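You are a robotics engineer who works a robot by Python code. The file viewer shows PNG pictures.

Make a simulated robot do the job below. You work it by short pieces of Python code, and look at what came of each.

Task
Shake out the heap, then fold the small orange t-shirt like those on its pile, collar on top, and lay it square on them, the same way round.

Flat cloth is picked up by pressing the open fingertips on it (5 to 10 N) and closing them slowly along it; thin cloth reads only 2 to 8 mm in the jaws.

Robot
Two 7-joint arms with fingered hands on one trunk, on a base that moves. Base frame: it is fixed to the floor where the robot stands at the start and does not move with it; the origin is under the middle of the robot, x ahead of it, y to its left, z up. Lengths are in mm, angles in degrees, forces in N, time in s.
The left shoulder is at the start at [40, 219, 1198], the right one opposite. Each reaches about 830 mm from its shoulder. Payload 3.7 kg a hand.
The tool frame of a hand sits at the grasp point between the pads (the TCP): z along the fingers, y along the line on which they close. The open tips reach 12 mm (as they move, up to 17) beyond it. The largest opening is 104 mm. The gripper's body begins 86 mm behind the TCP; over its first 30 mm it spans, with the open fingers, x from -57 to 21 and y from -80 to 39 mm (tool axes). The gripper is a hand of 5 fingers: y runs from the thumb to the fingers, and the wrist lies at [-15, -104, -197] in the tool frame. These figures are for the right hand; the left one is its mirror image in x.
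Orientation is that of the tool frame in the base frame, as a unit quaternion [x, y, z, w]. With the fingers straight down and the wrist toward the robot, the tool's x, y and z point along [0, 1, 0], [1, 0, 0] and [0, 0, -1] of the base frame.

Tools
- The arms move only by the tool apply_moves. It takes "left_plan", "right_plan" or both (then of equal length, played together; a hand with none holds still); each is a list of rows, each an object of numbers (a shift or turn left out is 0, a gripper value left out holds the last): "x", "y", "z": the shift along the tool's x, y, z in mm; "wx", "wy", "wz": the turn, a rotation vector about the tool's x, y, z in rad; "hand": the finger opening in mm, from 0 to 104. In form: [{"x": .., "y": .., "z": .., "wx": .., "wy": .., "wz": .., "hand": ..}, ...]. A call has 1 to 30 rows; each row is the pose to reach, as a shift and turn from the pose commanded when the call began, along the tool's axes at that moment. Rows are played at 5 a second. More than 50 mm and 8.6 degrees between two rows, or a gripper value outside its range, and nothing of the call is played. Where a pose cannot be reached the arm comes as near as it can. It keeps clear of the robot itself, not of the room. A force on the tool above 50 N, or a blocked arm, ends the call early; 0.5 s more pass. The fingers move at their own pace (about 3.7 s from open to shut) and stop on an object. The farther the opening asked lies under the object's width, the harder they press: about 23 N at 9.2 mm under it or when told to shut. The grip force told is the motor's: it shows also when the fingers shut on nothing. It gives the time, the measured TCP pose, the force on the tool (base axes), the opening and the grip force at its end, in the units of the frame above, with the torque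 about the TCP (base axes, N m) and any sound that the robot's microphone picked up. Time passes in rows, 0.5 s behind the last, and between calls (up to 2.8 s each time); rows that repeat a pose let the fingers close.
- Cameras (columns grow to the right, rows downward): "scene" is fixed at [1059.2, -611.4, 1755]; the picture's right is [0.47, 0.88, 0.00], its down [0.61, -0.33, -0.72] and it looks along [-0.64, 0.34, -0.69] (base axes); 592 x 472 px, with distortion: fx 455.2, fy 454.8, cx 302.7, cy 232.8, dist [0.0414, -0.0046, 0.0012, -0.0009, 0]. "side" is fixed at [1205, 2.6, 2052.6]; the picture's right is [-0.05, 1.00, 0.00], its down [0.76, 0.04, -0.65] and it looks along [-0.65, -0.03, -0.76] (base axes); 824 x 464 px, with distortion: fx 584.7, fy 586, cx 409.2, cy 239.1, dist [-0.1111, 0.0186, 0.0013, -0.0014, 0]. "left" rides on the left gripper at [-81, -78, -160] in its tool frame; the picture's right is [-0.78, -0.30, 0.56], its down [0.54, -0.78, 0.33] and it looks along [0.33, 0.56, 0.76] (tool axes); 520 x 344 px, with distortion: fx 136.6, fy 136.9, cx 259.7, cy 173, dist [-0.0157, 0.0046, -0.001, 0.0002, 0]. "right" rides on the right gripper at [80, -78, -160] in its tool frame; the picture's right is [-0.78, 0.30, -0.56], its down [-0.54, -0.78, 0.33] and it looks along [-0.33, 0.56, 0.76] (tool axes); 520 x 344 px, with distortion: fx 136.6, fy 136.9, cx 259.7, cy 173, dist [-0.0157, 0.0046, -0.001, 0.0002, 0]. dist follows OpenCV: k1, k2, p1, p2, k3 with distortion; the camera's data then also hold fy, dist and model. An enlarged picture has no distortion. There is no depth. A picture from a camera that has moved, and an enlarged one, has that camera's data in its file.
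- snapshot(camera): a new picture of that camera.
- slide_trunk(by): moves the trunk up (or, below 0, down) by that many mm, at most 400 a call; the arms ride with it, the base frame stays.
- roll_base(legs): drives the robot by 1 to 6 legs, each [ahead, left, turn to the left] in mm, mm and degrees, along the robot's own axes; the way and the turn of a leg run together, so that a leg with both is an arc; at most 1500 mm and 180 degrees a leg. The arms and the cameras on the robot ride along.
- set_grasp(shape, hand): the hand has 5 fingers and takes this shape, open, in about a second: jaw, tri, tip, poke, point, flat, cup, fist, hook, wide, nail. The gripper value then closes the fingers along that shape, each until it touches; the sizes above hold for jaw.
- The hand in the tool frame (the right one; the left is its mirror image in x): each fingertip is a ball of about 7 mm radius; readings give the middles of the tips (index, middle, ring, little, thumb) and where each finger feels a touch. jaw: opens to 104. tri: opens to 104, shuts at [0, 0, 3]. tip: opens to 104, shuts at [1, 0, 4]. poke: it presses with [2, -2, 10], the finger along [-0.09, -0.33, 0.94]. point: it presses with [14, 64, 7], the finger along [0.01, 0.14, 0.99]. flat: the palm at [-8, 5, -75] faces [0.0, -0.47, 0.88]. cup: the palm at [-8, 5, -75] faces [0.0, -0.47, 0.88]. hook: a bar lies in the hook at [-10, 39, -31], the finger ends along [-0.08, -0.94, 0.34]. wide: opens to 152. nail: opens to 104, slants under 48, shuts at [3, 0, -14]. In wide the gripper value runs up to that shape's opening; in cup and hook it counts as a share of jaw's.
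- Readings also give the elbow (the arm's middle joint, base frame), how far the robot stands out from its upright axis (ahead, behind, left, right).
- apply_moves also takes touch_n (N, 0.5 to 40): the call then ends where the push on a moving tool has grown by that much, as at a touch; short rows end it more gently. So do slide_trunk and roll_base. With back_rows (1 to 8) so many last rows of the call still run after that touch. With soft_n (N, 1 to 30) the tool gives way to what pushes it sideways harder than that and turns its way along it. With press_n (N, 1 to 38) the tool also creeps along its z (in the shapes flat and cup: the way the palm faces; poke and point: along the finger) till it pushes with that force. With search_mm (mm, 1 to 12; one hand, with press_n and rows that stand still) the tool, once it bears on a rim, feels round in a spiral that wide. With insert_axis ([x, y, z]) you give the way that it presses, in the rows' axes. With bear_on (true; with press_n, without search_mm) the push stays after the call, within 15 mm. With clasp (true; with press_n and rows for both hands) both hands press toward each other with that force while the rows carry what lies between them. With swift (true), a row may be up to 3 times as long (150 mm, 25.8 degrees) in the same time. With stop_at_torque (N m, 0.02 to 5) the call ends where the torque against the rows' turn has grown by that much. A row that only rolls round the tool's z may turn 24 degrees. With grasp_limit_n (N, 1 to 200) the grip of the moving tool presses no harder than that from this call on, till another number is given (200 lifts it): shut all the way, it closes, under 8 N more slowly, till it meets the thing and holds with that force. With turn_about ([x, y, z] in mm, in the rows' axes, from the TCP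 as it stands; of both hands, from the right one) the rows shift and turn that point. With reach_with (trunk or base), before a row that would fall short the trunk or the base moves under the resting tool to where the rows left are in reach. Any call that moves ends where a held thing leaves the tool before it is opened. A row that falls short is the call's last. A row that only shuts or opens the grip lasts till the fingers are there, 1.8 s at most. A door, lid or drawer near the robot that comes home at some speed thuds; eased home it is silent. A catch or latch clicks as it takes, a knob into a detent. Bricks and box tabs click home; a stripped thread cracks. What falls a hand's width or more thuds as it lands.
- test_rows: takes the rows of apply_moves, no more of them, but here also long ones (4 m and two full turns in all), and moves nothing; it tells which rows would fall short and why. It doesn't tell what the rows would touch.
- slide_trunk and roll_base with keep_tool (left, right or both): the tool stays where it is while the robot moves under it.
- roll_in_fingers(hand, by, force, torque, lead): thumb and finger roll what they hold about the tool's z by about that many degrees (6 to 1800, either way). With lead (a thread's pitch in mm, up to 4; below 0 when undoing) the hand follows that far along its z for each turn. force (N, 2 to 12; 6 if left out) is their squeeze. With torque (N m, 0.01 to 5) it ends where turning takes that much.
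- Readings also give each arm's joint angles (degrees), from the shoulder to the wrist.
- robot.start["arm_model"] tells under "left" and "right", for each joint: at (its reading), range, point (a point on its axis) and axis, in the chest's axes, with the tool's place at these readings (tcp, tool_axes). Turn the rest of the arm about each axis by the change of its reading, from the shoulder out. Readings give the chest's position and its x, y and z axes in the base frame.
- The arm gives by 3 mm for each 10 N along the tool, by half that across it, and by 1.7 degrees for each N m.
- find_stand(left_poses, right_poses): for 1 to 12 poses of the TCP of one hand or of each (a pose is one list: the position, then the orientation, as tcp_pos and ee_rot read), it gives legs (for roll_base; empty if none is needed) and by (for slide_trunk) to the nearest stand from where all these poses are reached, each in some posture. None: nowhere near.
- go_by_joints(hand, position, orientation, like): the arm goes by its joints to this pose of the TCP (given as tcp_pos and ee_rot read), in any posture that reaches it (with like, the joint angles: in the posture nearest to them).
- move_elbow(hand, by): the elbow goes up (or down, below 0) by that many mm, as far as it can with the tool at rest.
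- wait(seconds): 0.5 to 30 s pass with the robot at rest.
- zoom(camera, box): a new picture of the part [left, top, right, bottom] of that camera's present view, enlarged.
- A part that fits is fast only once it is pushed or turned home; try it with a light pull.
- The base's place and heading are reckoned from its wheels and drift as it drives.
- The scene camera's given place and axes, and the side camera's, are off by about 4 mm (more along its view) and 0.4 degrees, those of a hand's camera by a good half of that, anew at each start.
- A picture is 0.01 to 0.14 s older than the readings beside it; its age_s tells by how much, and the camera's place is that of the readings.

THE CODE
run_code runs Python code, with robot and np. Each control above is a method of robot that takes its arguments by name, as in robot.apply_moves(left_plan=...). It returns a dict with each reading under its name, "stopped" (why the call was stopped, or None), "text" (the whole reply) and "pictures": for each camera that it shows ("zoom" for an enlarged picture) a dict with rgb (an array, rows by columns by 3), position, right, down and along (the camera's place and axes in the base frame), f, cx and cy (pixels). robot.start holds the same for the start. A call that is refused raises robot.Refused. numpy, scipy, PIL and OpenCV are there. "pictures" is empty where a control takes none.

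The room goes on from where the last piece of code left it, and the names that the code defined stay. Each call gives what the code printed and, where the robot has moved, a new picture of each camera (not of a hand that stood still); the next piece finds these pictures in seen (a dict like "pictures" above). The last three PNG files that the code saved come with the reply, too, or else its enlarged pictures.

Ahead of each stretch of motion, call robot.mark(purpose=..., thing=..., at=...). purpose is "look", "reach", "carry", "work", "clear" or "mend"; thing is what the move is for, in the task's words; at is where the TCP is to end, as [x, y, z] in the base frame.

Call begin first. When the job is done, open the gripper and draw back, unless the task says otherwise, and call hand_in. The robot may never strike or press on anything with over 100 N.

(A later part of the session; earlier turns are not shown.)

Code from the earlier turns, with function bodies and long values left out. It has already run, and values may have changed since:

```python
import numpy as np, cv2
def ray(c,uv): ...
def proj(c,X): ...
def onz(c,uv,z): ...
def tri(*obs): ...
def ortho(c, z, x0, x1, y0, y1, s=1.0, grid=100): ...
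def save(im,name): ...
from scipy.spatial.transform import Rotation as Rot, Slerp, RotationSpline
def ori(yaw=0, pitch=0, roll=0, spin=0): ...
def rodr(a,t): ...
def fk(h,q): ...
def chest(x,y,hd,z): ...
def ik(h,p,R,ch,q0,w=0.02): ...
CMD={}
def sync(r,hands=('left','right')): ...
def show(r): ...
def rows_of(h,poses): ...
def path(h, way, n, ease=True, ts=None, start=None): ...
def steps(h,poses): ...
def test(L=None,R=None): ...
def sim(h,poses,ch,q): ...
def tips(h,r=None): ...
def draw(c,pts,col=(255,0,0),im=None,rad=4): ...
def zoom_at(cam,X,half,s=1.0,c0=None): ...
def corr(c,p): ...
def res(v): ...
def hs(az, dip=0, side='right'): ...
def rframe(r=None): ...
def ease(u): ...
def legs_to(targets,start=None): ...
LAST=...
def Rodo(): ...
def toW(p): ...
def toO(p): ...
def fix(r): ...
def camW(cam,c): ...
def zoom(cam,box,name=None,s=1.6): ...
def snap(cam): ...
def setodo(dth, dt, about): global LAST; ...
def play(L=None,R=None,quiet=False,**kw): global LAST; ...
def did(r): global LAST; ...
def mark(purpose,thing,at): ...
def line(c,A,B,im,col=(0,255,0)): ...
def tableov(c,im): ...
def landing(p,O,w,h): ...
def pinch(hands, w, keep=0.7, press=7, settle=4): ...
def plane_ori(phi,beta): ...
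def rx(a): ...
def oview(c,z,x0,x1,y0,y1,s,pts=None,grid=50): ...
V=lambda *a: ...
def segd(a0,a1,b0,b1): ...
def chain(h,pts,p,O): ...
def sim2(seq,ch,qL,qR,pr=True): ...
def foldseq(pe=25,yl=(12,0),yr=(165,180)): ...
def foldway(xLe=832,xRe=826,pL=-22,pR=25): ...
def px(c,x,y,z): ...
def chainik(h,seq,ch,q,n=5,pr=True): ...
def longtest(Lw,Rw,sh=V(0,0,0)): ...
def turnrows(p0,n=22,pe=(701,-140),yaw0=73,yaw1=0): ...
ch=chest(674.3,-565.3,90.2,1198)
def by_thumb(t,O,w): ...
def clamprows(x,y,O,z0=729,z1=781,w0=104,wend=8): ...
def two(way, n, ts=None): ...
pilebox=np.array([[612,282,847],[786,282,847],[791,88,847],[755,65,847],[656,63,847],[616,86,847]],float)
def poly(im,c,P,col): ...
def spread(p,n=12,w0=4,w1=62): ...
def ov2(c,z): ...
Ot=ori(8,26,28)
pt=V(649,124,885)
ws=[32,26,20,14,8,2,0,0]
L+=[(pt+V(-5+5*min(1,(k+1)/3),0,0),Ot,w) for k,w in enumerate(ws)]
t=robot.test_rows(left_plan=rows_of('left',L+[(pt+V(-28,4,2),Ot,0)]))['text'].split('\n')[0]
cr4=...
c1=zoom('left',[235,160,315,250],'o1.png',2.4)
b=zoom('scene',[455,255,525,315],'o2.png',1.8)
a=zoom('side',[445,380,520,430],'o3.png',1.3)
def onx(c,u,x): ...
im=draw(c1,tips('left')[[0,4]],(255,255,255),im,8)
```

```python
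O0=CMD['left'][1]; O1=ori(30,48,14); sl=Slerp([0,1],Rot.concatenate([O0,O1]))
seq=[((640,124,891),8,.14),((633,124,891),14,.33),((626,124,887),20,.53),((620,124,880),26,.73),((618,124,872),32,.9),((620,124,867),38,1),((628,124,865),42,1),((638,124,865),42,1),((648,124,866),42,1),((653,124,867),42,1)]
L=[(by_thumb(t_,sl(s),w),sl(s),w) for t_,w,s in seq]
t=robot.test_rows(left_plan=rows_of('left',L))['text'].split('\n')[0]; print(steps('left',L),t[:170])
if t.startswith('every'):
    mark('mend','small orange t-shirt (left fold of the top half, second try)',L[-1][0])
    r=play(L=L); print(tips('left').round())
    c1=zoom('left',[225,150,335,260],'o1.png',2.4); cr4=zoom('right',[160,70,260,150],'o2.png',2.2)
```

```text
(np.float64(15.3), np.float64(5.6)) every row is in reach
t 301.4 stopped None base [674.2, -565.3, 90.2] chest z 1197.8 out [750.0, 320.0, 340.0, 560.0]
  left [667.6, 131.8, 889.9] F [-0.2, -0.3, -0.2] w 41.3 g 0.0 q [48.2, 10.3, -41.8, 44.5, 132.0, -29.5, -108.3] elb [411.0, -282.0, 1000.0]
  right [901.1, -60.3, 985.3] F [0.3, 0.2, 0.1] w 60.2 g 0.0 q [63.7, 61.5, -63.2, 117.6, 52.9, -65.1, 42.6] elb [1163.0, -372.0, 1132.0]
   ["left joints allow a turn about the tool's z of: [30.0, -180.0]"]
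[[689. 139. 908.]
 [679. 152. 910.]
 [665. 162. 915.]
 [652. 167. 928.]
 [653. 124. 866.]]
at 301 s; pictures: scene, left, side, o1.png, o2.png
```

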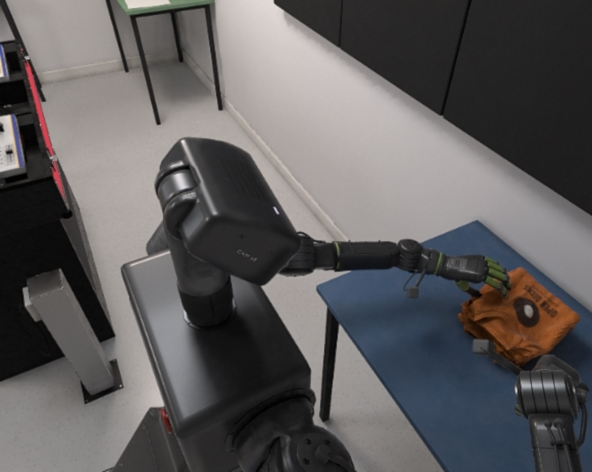

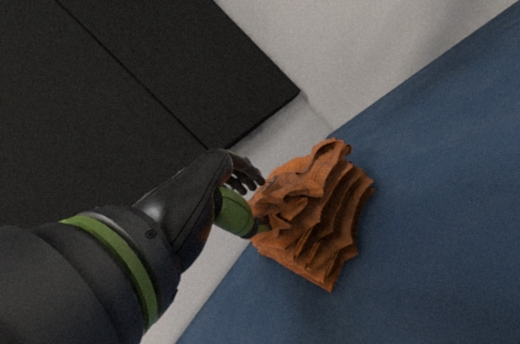

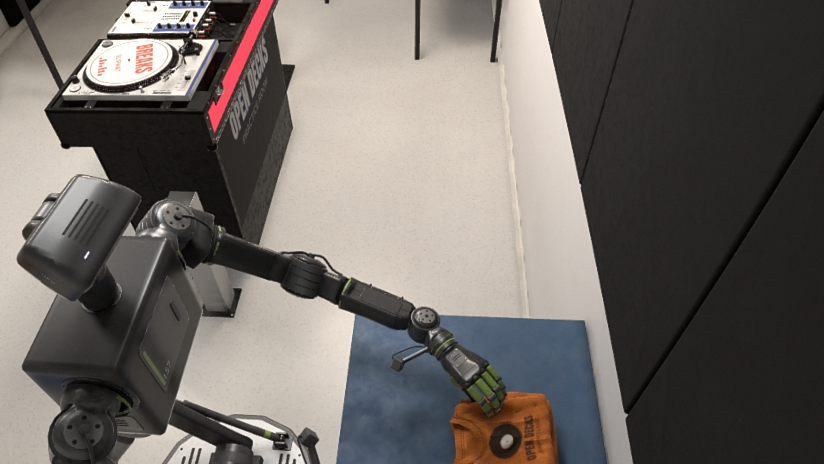

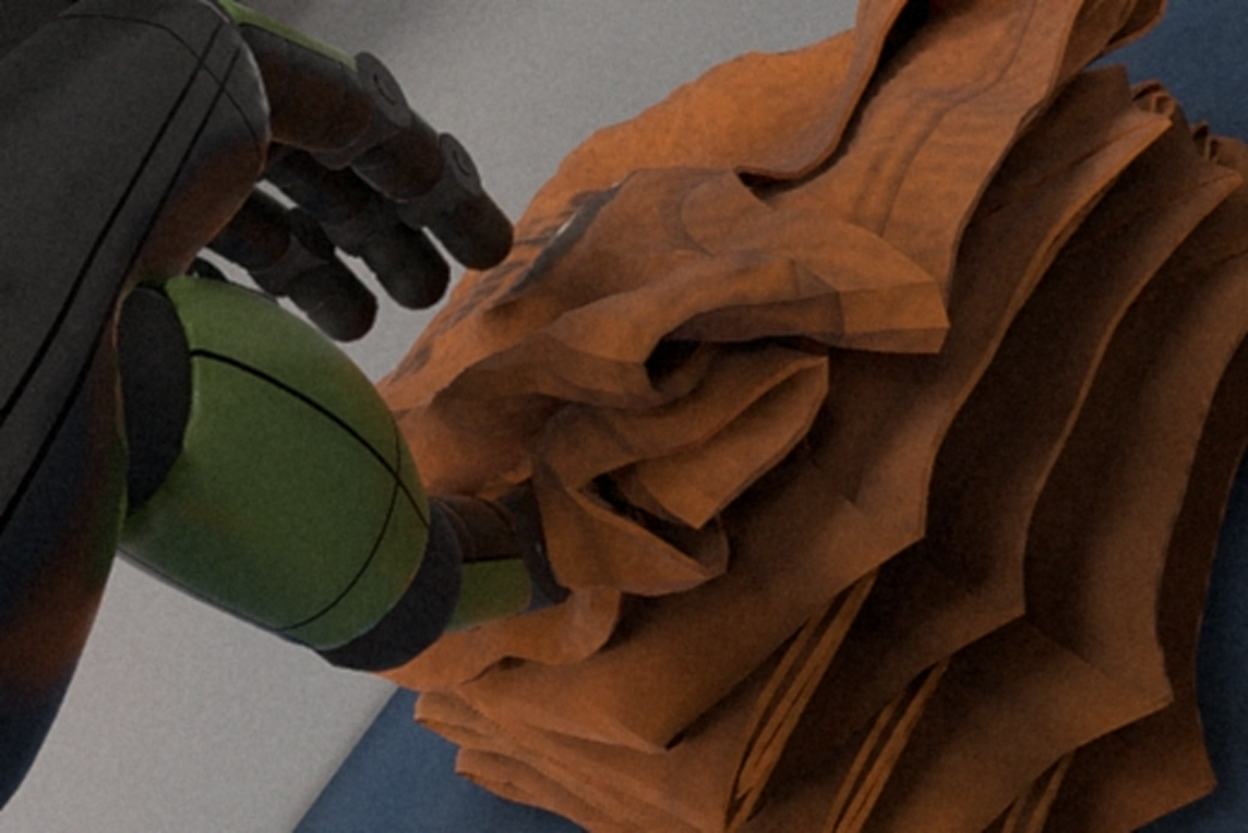

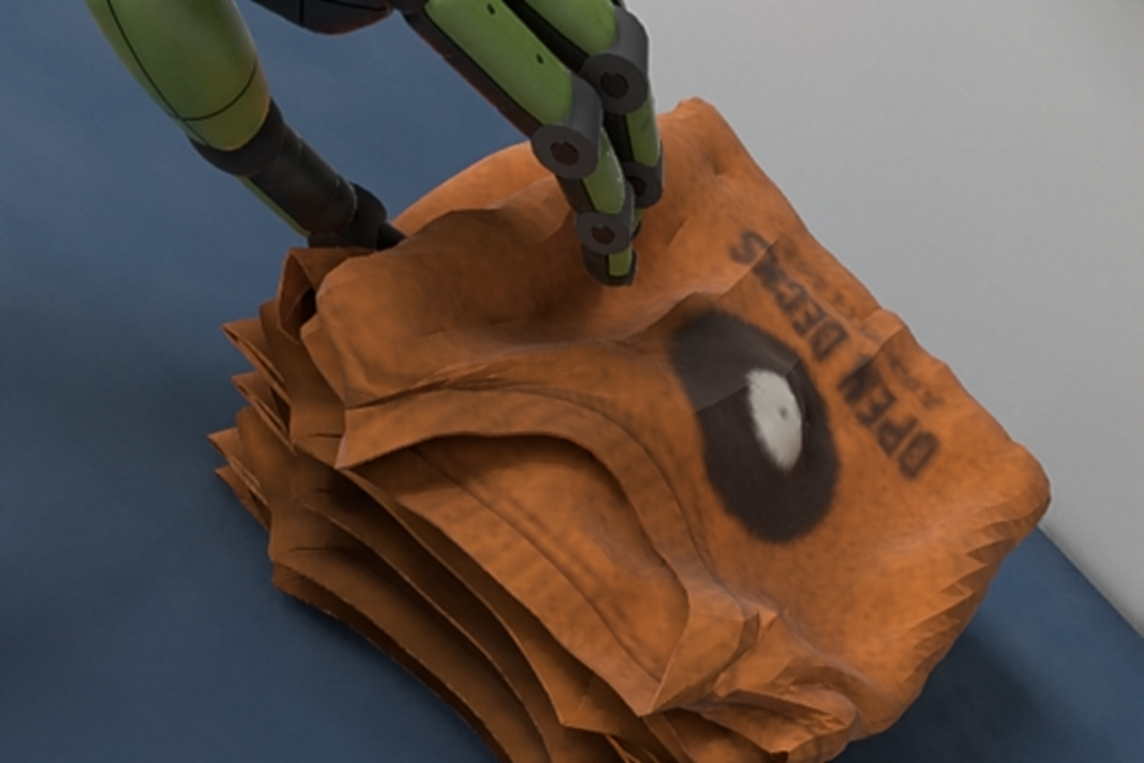

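```python
ws=[36,30,24,18,12,6]
L=[(by_thumb([653+4*min(1,(k+1)/3),124,867+7*min(1,(k+1)/3)],O1,w),O1,w) for k,w in enumerate(ws)]
L+=[(L[-1][0],O1,0)]*3
r=play(L=L); print(tips('left').round())
c1=zoom('left',[225,150,335,260],'o1.png',2.4); cr4=zoom('right',[160,70,260,150],'o2.png',2.2)
```

```text
t 304.0 stopped None base [674.2, -565.3, 90.2] chest z 1197.8 out [730.0, 320.0, 340.0, 560.0]
  left [661.2, 125.8, 883.1] F [0.3, -0.1, -0.1] w 2.2 g 23.2 q [46.6, 11.3, -41.1, 46.0, 131.9, -29.8, -108.7] elb [405.0, -288.0, 994.0]
  right [901.0, -60.2, 985.4] F [0.3, 0.1, 0.1] w 60.2 g 0.1 q [63.7, 61.5, -63.2, 117.6, 52.9, -65.1, 42.6] elb [1163.0, -372.0, 1132.0]
   ["left joints allow a turn about the tool's z of: [30.0, -190.0]"]
[[670. 127. 886.]
 [660. 138. 888.]
 [644. 146. 888.]
 [629. 152. 900.]
 [657. 124. 875.]]
at 305 s; pictures: scene, left, side, o1.png, o2.png
```

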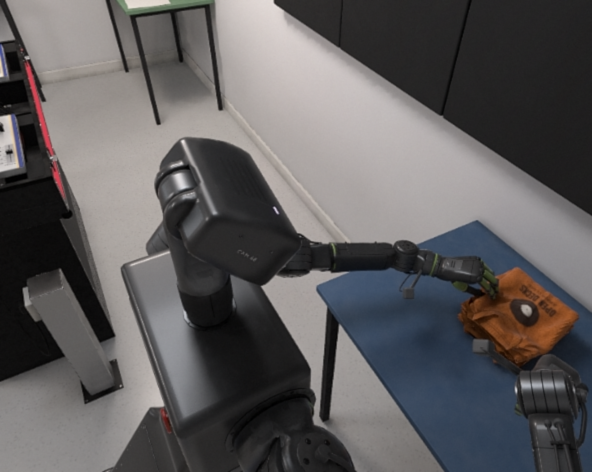

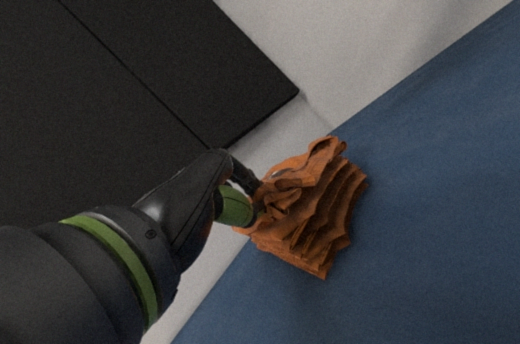

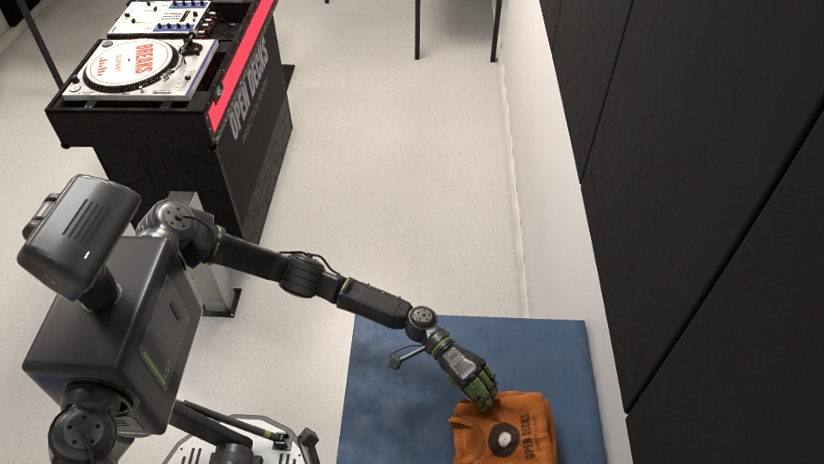

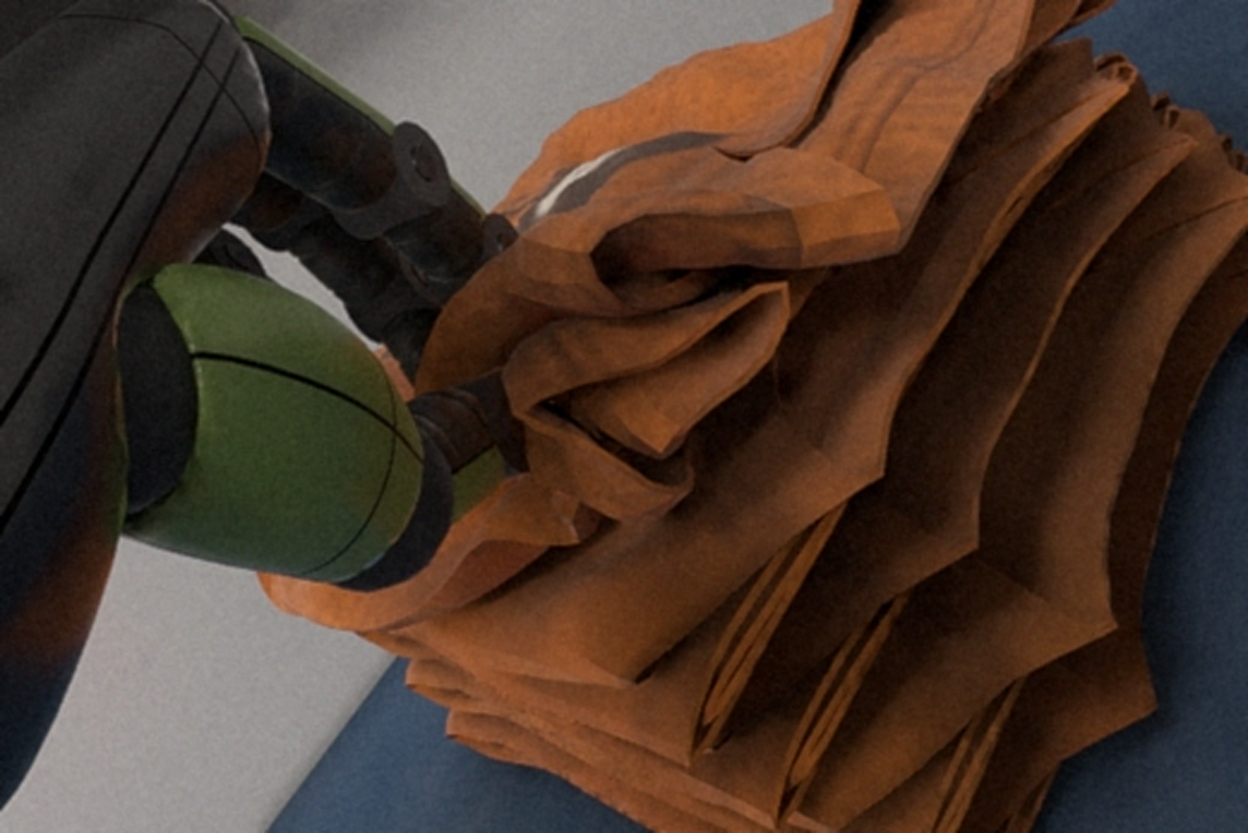

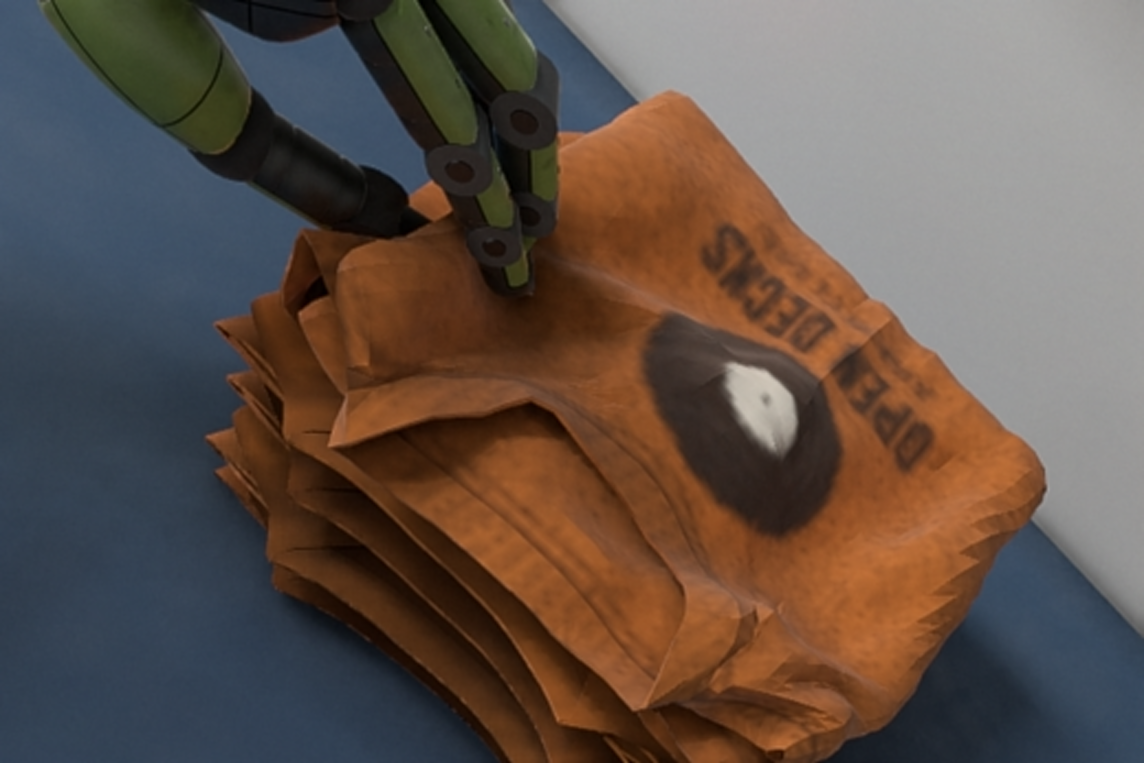

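```python
import inspect
print(CMD)
print({k:(v if k not in('pictures','text') else '') for k,v in LAST.items()})
zoom('scene',[440,240,592,385],'o1.png',1.8)
zoom('right',[160,70,290,175],'o2.png',2.2)
zoom('left',[225,150,335,260],'o3.png',2.4)
```

```text
{'left': (array([661.28432842, 125.63551614, 883.37921196]), Rotation.from_matrix(array([[-0.64084451,  0.5794841 ,  0.50350421],
                            [ 0.75040925,  0.3345653 ,  0.57004563],
                            [ 0.16187734,  0.74314483, -0.64925457]]))), 'right': (array([901. , -60.2, 985.4]), Rotation.from_matrix(array([[-0.96976184, -0.2422955 , -0.02923792],
                            [-0.24401628,  0.96471571,  0.09889212],
                            [ 0.00424517,  0.10303633, -0.99466853]])))}
{'stopped': None, 'text': '', 'time': 304.0, 'left_tcp_pos': [661.2, 125.8, 883.1], 'left_ee_rot': [0.41201872569570847, 0.8087426381962904, 0.40600316944313153, 0.10647695169153018], 'left_force': [0.3, -0.1, -0.1], 'left_mean force': [0.16, -0.15, -0.07], 'left_wrist_torque': [0.11, -0.01, 0.18], 'left_grip_width': 2.2, 'left_gripper_force': 23.2, 'left_shape': 'jaw', 'left_fingertips': [[-4.5, 7.6, 3.8], [10.5, 6.9, 3.5], [27.0, 0.7, -0.5], [43.1, 2.9, -12.2], [0.2, -8.8, 1.9]], 'left_joint angles': [46.6, 11.3, -41.1, 46.0, 131.9, -29.8, -108.7], 'left_elbow': [405.0, -288.0, 994.0], 'right_tcp_pos': [901.0, -60.2, 985.4], 'right_ee_rot': [-0.12266925062543073, 0.9911036887603634, 0.05093524987070647, -0.008445910087418686], 'right_force': [0.3, 0.1, 0.1], 'right_mean force': [0.27, 0.2, 0.06], 'right_wrist_torque': [-0.02, 0.04, 0.02], 'right_grip_width': 60.2, 'right_gripper_force': 0.1, 'right_shape': 'jaw', 'right_fingertips': [[6.7, 38.3, 4.2], [-11.3, 38.6, 4.0], [-27.7, 39.2, -0.4], [-42.8, 40.2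, -12.1], [-0.2, -39.2, 3.2]], 'right_joint angles': [63.7, 61.5, -63.2, 117.6, 52.9, -65.1, 42.6], 'right_elbow': [1163.0, -372.0, 1132.0], "left joints allow a turn about the tool's z of": [30.0, -190.0], 'trunk travel left (down, up)': [-436.0, 36.0], 'robot x, y, heading': [674.2, -565.3, 90.2], 'stands out': [730.0, 320.0, 340.0, 560.0], 'chest position': [690.1, -580.1, 1197.8], 'chest axes': [[0.0173, 0.9998, -0.0027], [-0.9998, 0.0173, 0.001], [0.0011, 0.0027, 1.0]], 'pictures': '', 'raw': {'stopped': None, 'text': "time: 304.0\nleft_tcp_pos: [687.9, 108.3, 883.1]\nleft_ee_rot: [0.419, 0.805, 0.405, 0.11]\nleft_force: [0.3, -0.1, -0.1]\nleft_mean force: [0.16, -0.15, -0.07]\nleft_wrist_torque: [0.11, -0.01, 0.18]\nleft_grip_width: 2.2\nleft_gripper_force: 23.2\nleft_shape: jaw\nleft_fingertips: [[-4.5, 7.6, 3.8], [10.5, 6.9, 3.5], [27.0, 0.7, -0.5], [43.1, 2.9, -12.2], [0.2, -8.8, 1.9]]\nleft_joint angles: [46.6, 11.3, -41.1, 46.0, 131.9, -29.8, -108.7]\nleft_elbow: [424.9, -300.8, 994.0]\nright_tcp_pos: [924.5, -81.8, 985.4]\nright_ee_rot: [-0.114, 0.992, 0.051, -0.008]\nright_force: [0.3, 0.1, 0.1]\nright_mean force: [0.27, 0.2, 0.06]\nright_wrist_torque: [-0.02, 0.04, 0.02]\nright_grip_width: 60.2\nright_gripper_force: 0.1\nright_shape: jaw\nright_fingertips: [[6.7, 38.3, 4.2], [-11.3, 38.6, 4.0], [-27.7, 39.2, -0.4], [-42.8, 40.2, -12.1], [-0.2, -39.2, 3.2]]\nright_joint angles: [63.7, 61.5, -63.2, 117.6, 52.9, -65.1, 42.6]\nright_elbow: [1181.2, -398.2, 1131.9]\nleft joints allow a turn about the tool's z of: [30.0, -190.0]\ntrunk travel left (down, up): [-436.0, 36.0]\nrobot x, y, heading: [688.9, -582.9, 89.2]\nstands out: [730.0, 320.0, 340.0, 560.0]\nchest position: [690.1, -580.1, 1197.8]\nchest axes: [[0.0173, 0.9998, -0.0027], [-0.9998, 0.0173, 0.001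], [0.0011, 0.0027, 1.0]]", 'time': 304.0, 'left_tcp_pos': [687.9, 108.3, 883.1], 'left_ee_rot': [0.419, 0.805, 0.405, 0.11], 'left_force': [0.3, -0.1, -0.1], 'left_mean force': [0.16, -0.15, -0.07], 'left_wrist_torque': [0.11, -0.01, 0.18], 'left_grip_width': 2.2, 'left_gripper_force': 23.2, 'left_shape': 'jaw', 'left_fingertips': [[-4.5, 7.6, 3.8], [10.5, 6.9, 3.5], [27.0, 0.7, -0.5], [43.1, 2.9, -12.2], [0.2, -8.8, 1.9]], 'left_joint angles': [46.6, 11.3, -41.1, 46.0, 131.9, -29.8, -108.7], 'left_elbow': [424.9, -300.8, 994.0], 'right_tcp_pos': [924.5, -81.8, 985.4], 'right_ee_rot': [-0.114, 0.992, 0.051, -0.008], 'right_force': [0.3, 0.1, 0.1], 'right_mean force': [0.27, 0.2, 0.06], 'right_wrist_torque': [-0.02, 0.04, 0.02], 'right_grip_width': 60.2, 'right_gripper_force': 0.1, 'right_shape': 'jaw', 'right_fingertips': [[6.7, 38.3, 4.2], [-11.3, 38.6, 4.0], [-27.7, 39.2, -0.4], [-42.8, 40.2, -12.1], [-0.2, -39.2, 3.2]], 'right_joint angles': [63.7, 61.5, -63.2, 117.6, 52.9, -65.1, 42.6], 'right_elbow': [1181.2, -398.2, 1131.9], "left joints allow a turn about the tool's z of": [30.0, -190.0], 'trunk travel left (down, up)': [-436.0, 36.0], 'robot x, y, heading': [688.9, -582.9, 89.2], 'stands out': [730.0, 320.0, 340.0, 560.0], 'chest position': [690.1, -580.1, 1197.8], 'chest axes': [[0.0173, 0.9998, -0.0027], [-0.9998, 0.0173, 0.001], [0.0011, 0.0027, 1.0]], 'pictures': {}}}
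at 305 s; pictures: o1.png, o2.png, o3.png
```

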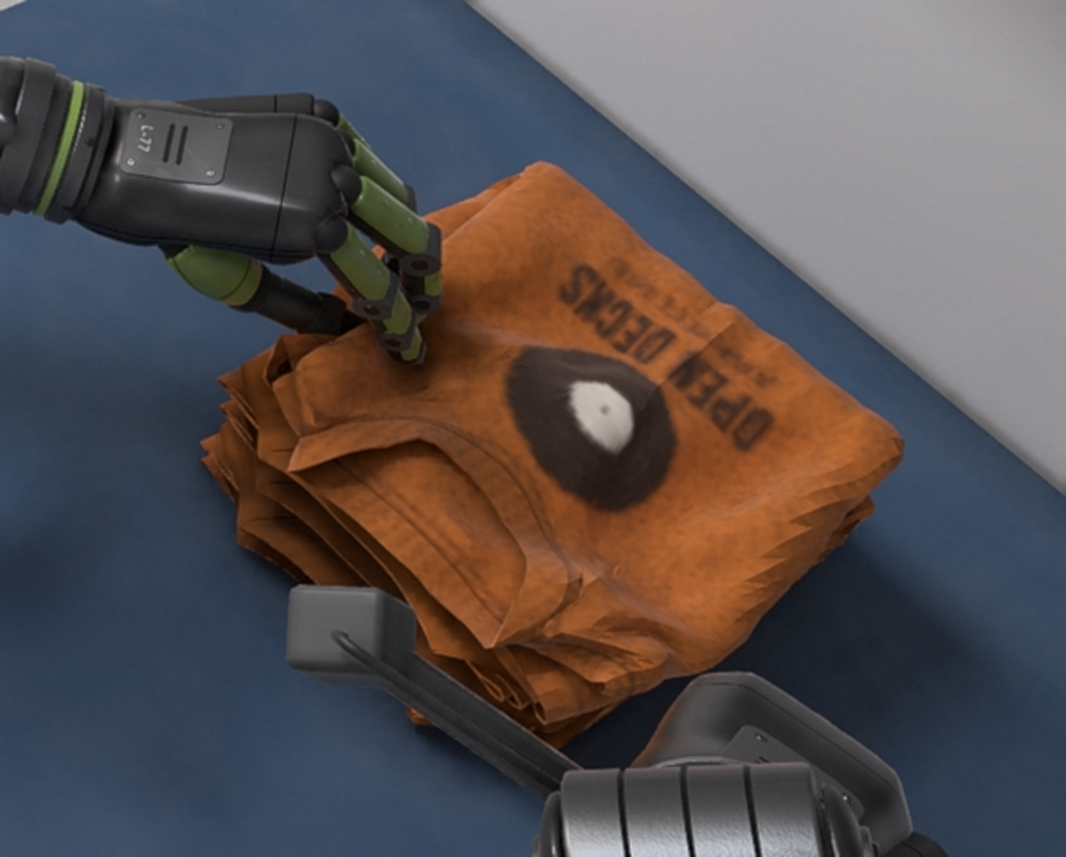

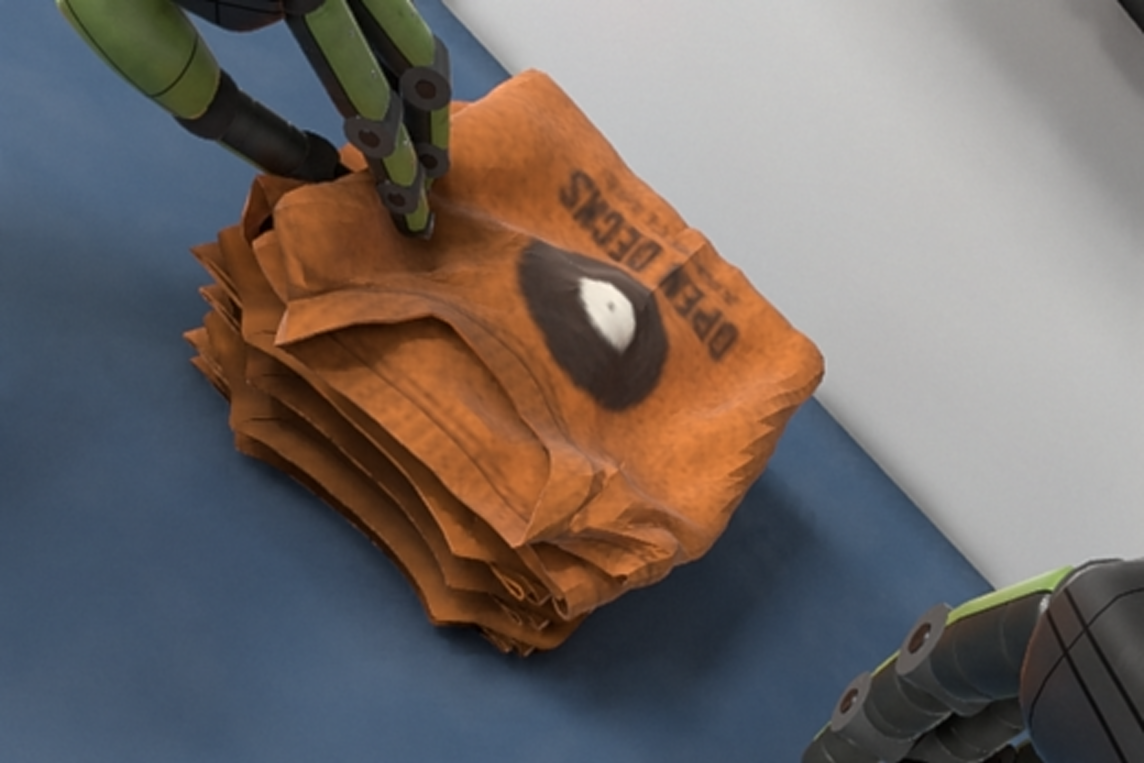

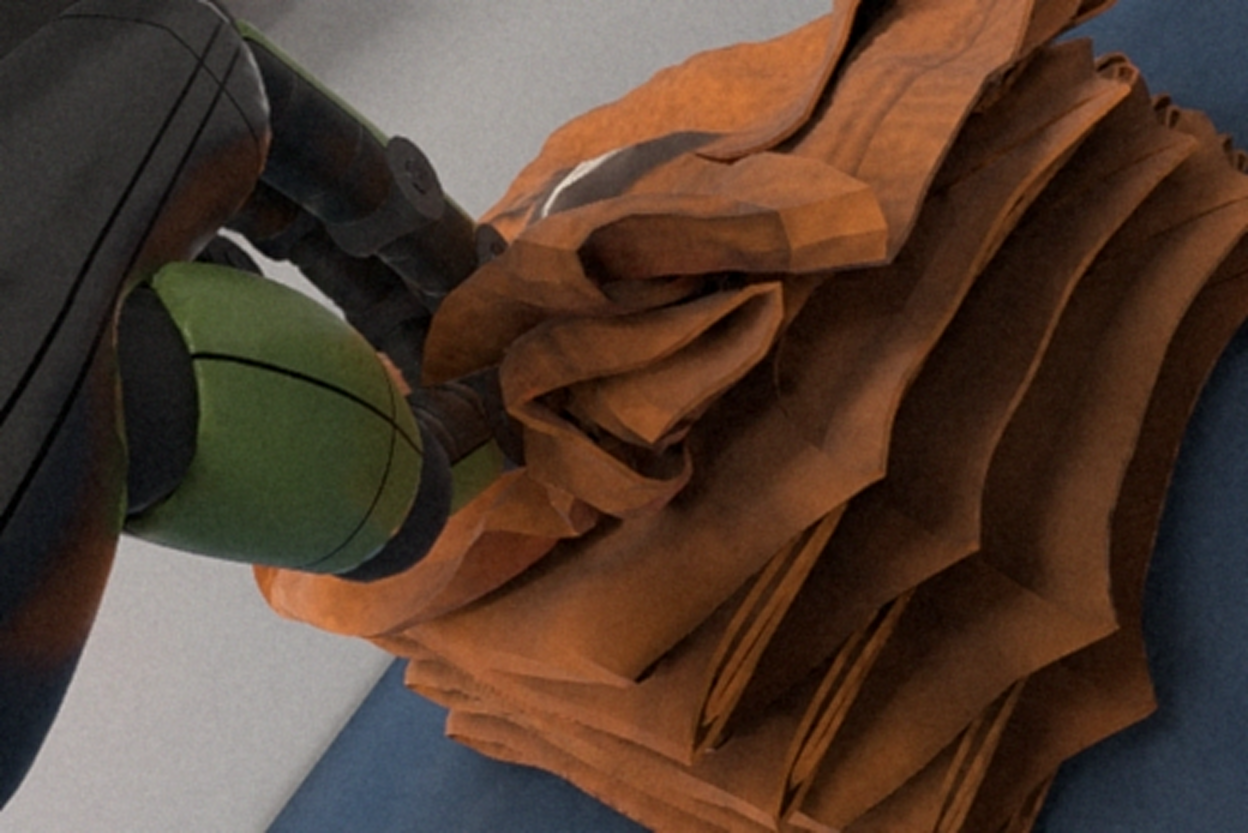

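```python
p0,O=CMD['left']
tgt=V(633,128,890)
mark('work','small orange t-shirt',tgt)
rows=path('left',[(V(654,126,897),O,None),(V(641,127,899),O,None),(tgt,O,None)],7)
print(steps('left',rows))
r=play(L=rows)
cs=zoom('scene',[440,240,592,385],'o1.png',1.8)
cr=zoom('right',[160,70,290,175],'o2.png',2.2)
cd=zoom('side',[430,370,580,464],None,1.4)
save(np.hstack([ov2(cs,885),ov2(cr,885)]),'o3.png')
```

```text
(np.float64(7.8), 0)
t 307.0 stopped None base [674.2, -565.3, 90.2] chest z 1197.8 out [730.0, 320.0, 360.0, 560.0]
  left [633.1, 128.2, 890.6] F [0.5, -0.3, 0.1] w 0.0 g 22.7 q [47.3, 14.9, -42.3, 47.2, 134.3, -31.4, -107.8] elb [386.0, -288.0, 999.0]
  right [901.0, -60.2, 985.3] F [0.2, 0.2, 0.1] w 60.2 g 0.0 q [63.7, 61.5, -63.2, 117.6, 52.9, -65.1, 42.6] elb [1163.0, -372.0, 1132.0]
   ["left joints allow a turn about the tool's z of: [30.0, -200.0]"]
at 308 s; pictures: scene, left, side, o1.png, o2.png, o3.png
```

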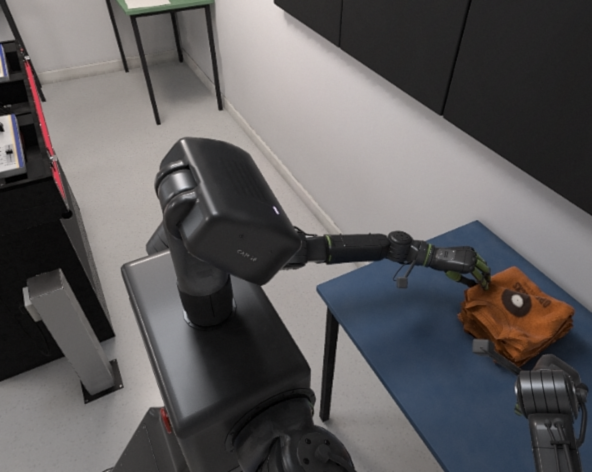

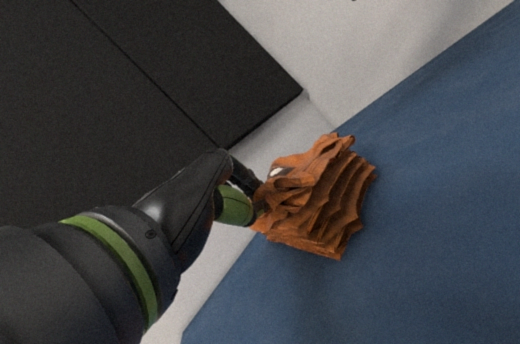

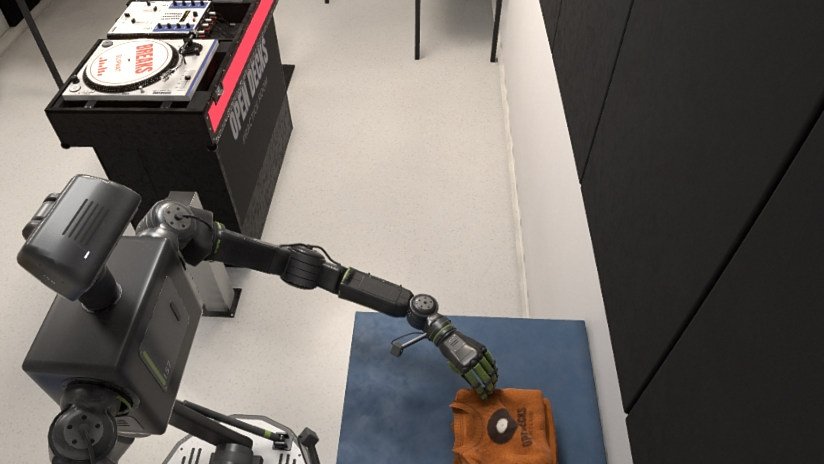

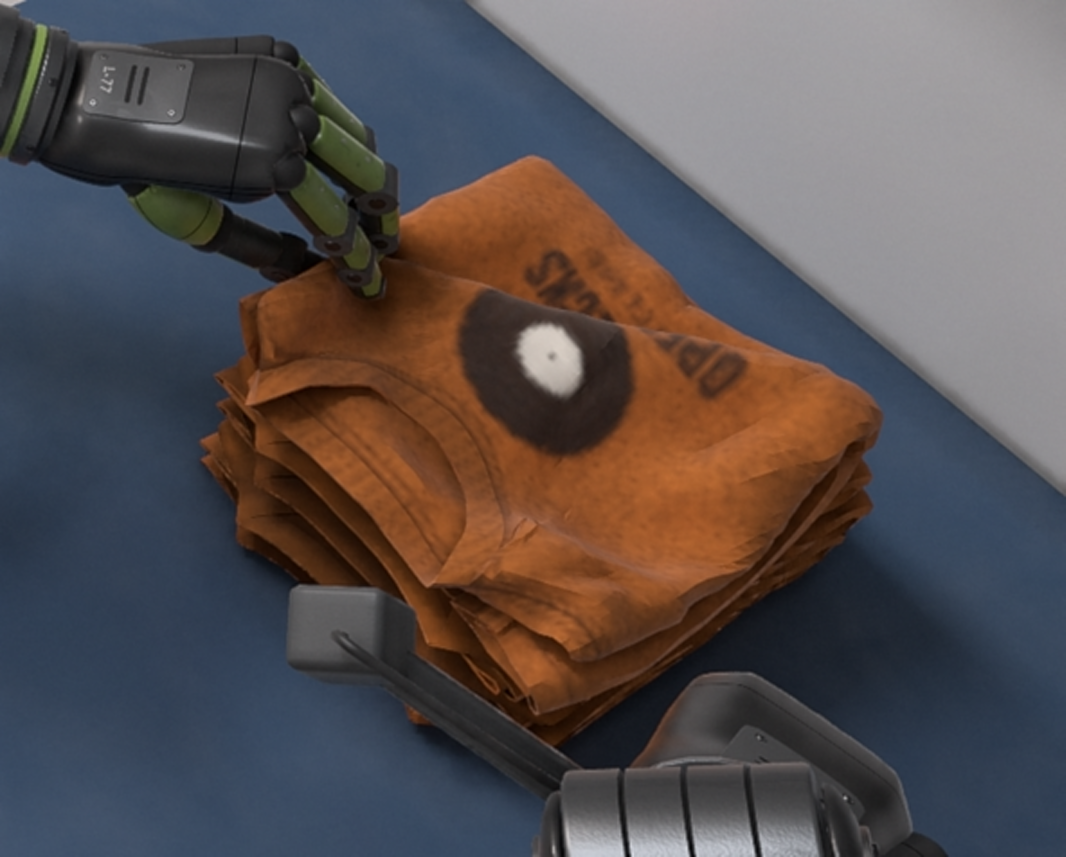

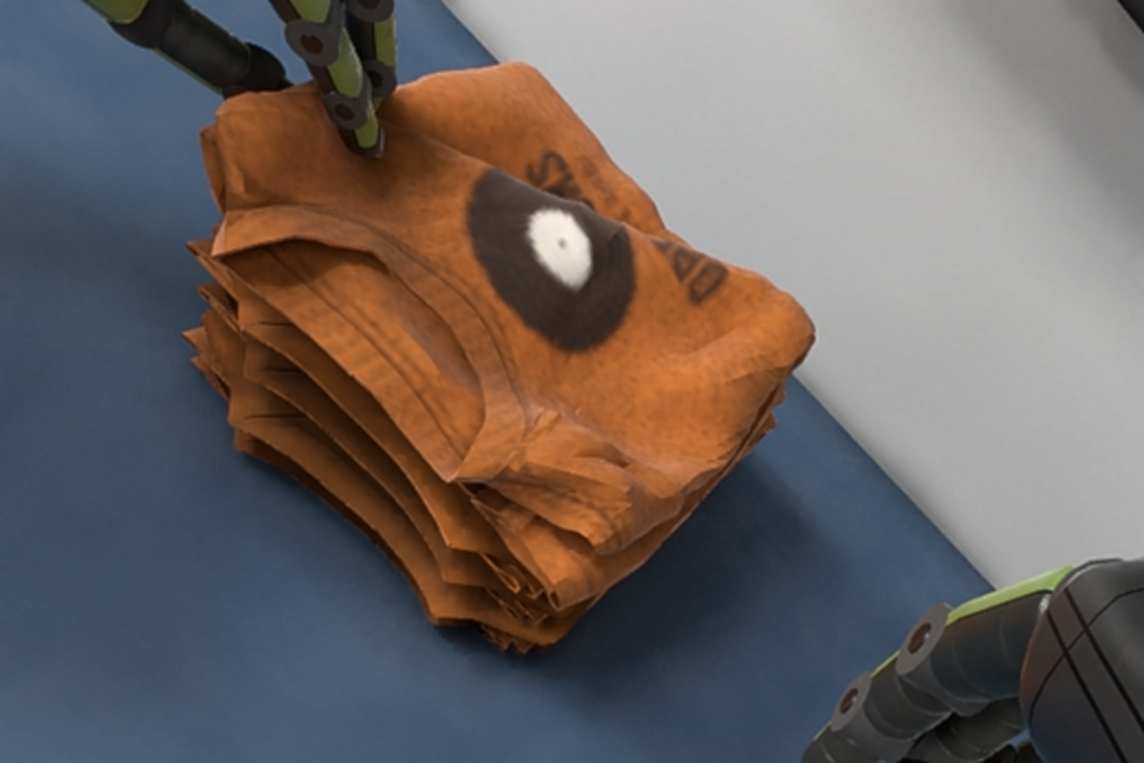

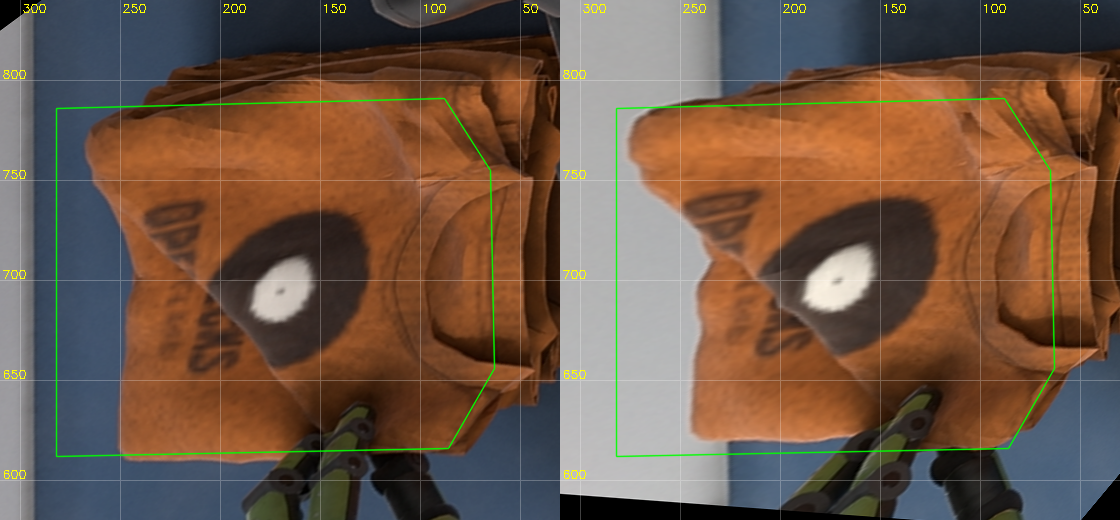

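```python
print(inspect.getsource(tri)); print(cs['rgb'].shape,cr['rgb'].shape)
for n,a,b in [('collarL',(247,402),(214,256)),('collarR',(433,585),(453,482)),('print',(551,357),(562,243)),('farL',(531,156),(520,63)),('farR',(880,415),(815,335)),('shoulderR',(580,659),(600,553))]:
    print(n,tri((cs,np.array(a)/1.8),(cr,np.array(b)/2.2)))
cd=zoom('side',[430,370,580,464],'o1.png',1.4)
cl=zoom('left',[235,125,385,265],'o2.png',2.0)
save(np.hstack([ov2(cd,885),ov2(cd,865)]),'o3.png')
print(pilebox)
```

```text
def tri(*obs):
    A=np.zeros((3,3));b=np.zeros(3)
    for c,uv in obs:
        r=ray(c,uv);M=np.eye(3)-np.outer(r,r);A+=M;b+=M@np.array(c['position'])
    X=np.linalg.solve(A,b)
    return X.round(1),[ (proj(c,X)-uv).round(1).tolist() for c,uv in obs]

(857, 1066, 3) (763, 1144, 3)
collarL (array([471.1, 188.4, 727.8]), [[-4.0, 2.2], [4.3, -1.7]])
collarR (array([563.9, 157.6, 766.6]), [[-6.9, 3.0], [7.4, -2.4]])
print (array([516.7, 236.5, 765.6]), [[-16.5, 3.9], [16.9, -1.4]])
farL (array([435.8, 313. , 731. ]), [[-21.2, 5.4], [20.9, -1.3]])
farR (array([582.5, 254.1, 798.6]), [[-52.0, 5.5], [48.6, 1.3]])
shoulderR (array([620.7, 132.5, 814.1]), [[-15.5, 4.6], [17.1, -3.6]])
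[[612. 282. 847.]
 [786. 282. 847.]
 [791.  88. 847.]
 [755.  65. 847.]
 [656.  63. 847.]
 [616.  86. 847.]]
at 311 s; pictures: o1.png, o2.png, o3.png
```

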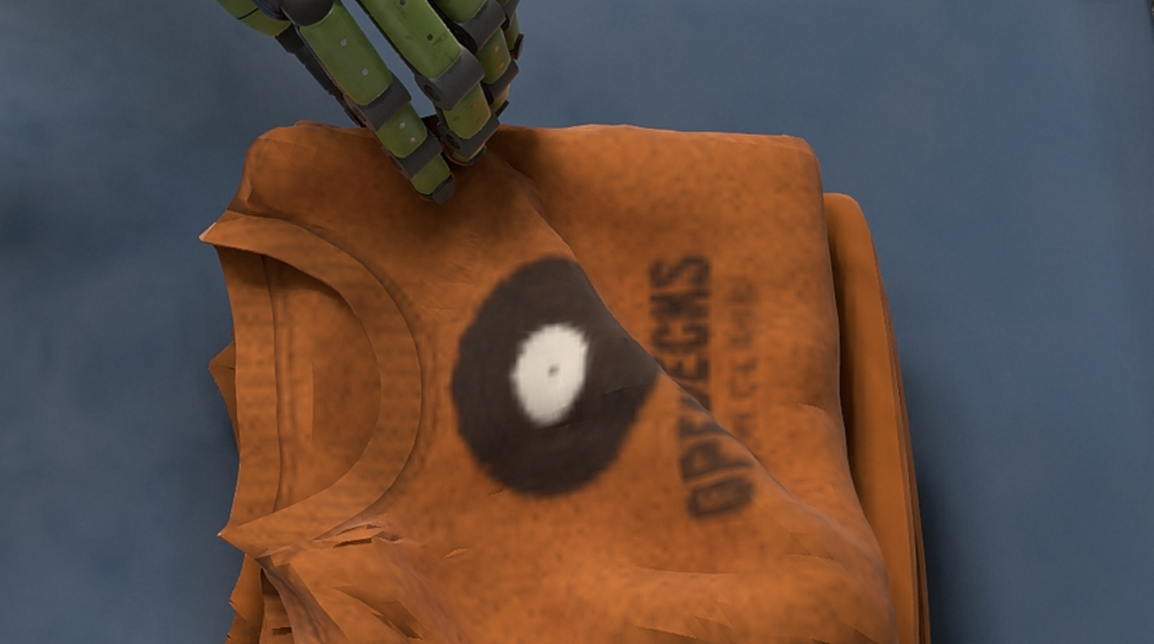

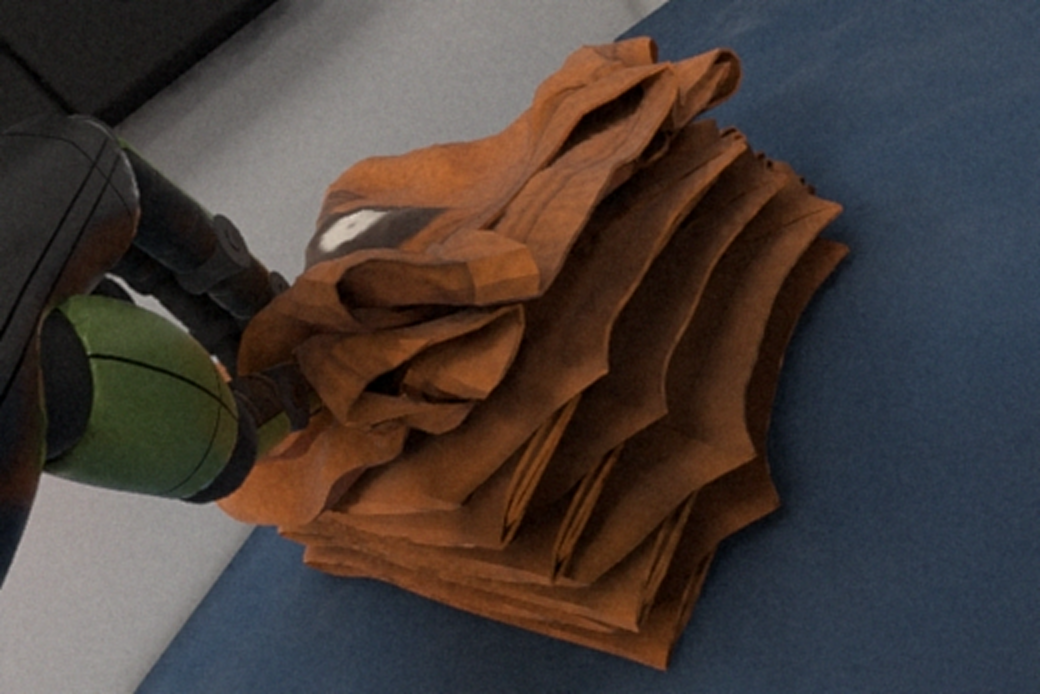

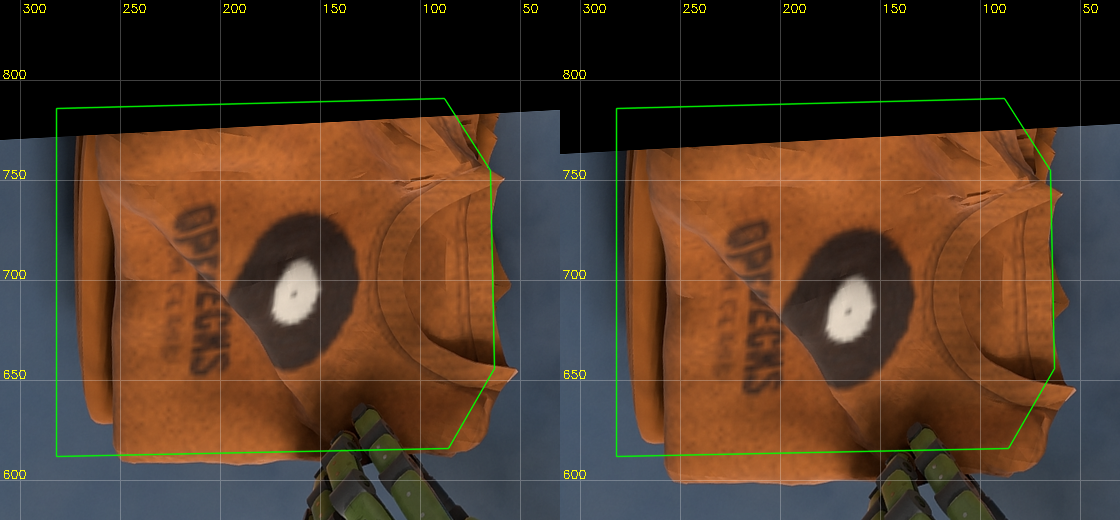

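```python
for n,a,b,c in [('collarL',(247,402),(214,256),(200,237)),('collarR',(433,585),(453,482),(218,535)),('print',(551,357),(562,243),(553,371)),('farL',(531,156),(520,63),(805,140)),('farR',(880,415),(815,335),None),('shoulderR',(580,659),(600,553),None),('lowR',(538,712),(555,610),None)]:
    obs=[(cs,np.array(a)),(cr,np.array(b))]+([(cd,np.array(c))] if c else [])
    print(n,tri(*obs))
```

```text
collarL (array([650.5,  53.7, 871.1]), [[2.6, 5.7], [-13.3, -14.5], [4.0, 7.4]])
collarR (array([747.7,  58.9, 868.5]), [[2.1, 3.0], [-7.5, -11.1], [-0.5, 9.6]])
print (array([699.4, 162.5, 892.5]), [[2.7, 2.9], [-7.1, -10.1], [1.3, 8.7]])
farL (array([608.9, 252.5, 877.5]), [[1.1, 3.9], [-5.9, -10.3], [3.7, 7.6]])
farR (array([783.6, 250.2, 896.1]), [[3.9, 7.2], [-2.4, -6.5]])
shoulderR (array([800.3,  74.6, 878.4]), [[-0.4, 4.5], [0.2, -4.6]])
lowR (array([803.8,  56.1, 861.7]), [[-1.9, 3.8], [1.6, -4.0]])
at 311 s; pictures: none, as the robot has not moved
```

```python
p0,O=CMD['left']
tgt=V(635,144,886)
mark('work','small orange t-shirt',tgt)
rows=path('left',[(V(633,137,891),O,None),(tgt,O,None)],5)
r=play(L=rows)
cs=zoom('scene',[440,240,592,385],'o1.png',1.8)
cr=zoom('right',[160,70,290,175],None,2.2)
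cd=zoom('side',[430,370,580,464],'o2.png',1.4)
save(np.hstack([ov2(cs,880),ov2(cd,875)]),'o3.png')
```

```text
t 312.1 stopped None base [674.2, -565.3, 90.2] chest z 1197.8 out [750.0, 320.0, 340.0, 560.0]
  left [635.5, 143.9, 885.9] F [0.3, -0.6, -0.2] w 0.0 g 23.1 q [50.5, 10.7, -39.7, 37.2, 134.8, -35.8, -112.4] elb [408.0, -274.0, 1010.0]
  right [900.9, -60.3, 985.4] F [0.3, 0.2, 0.0] w 60.2 g 0.1 q [63.7, 61.5, -63.2, 117.6, 52.9, -65.1, 42.6] elb [1163.0, -372.0, 1132.0]
   ["left joints allow a turn about the tool's z of: [10.0, -180.0]"]
at 312 s; pictures: scene, left, side, o1.png, o2.png, o3.png
```

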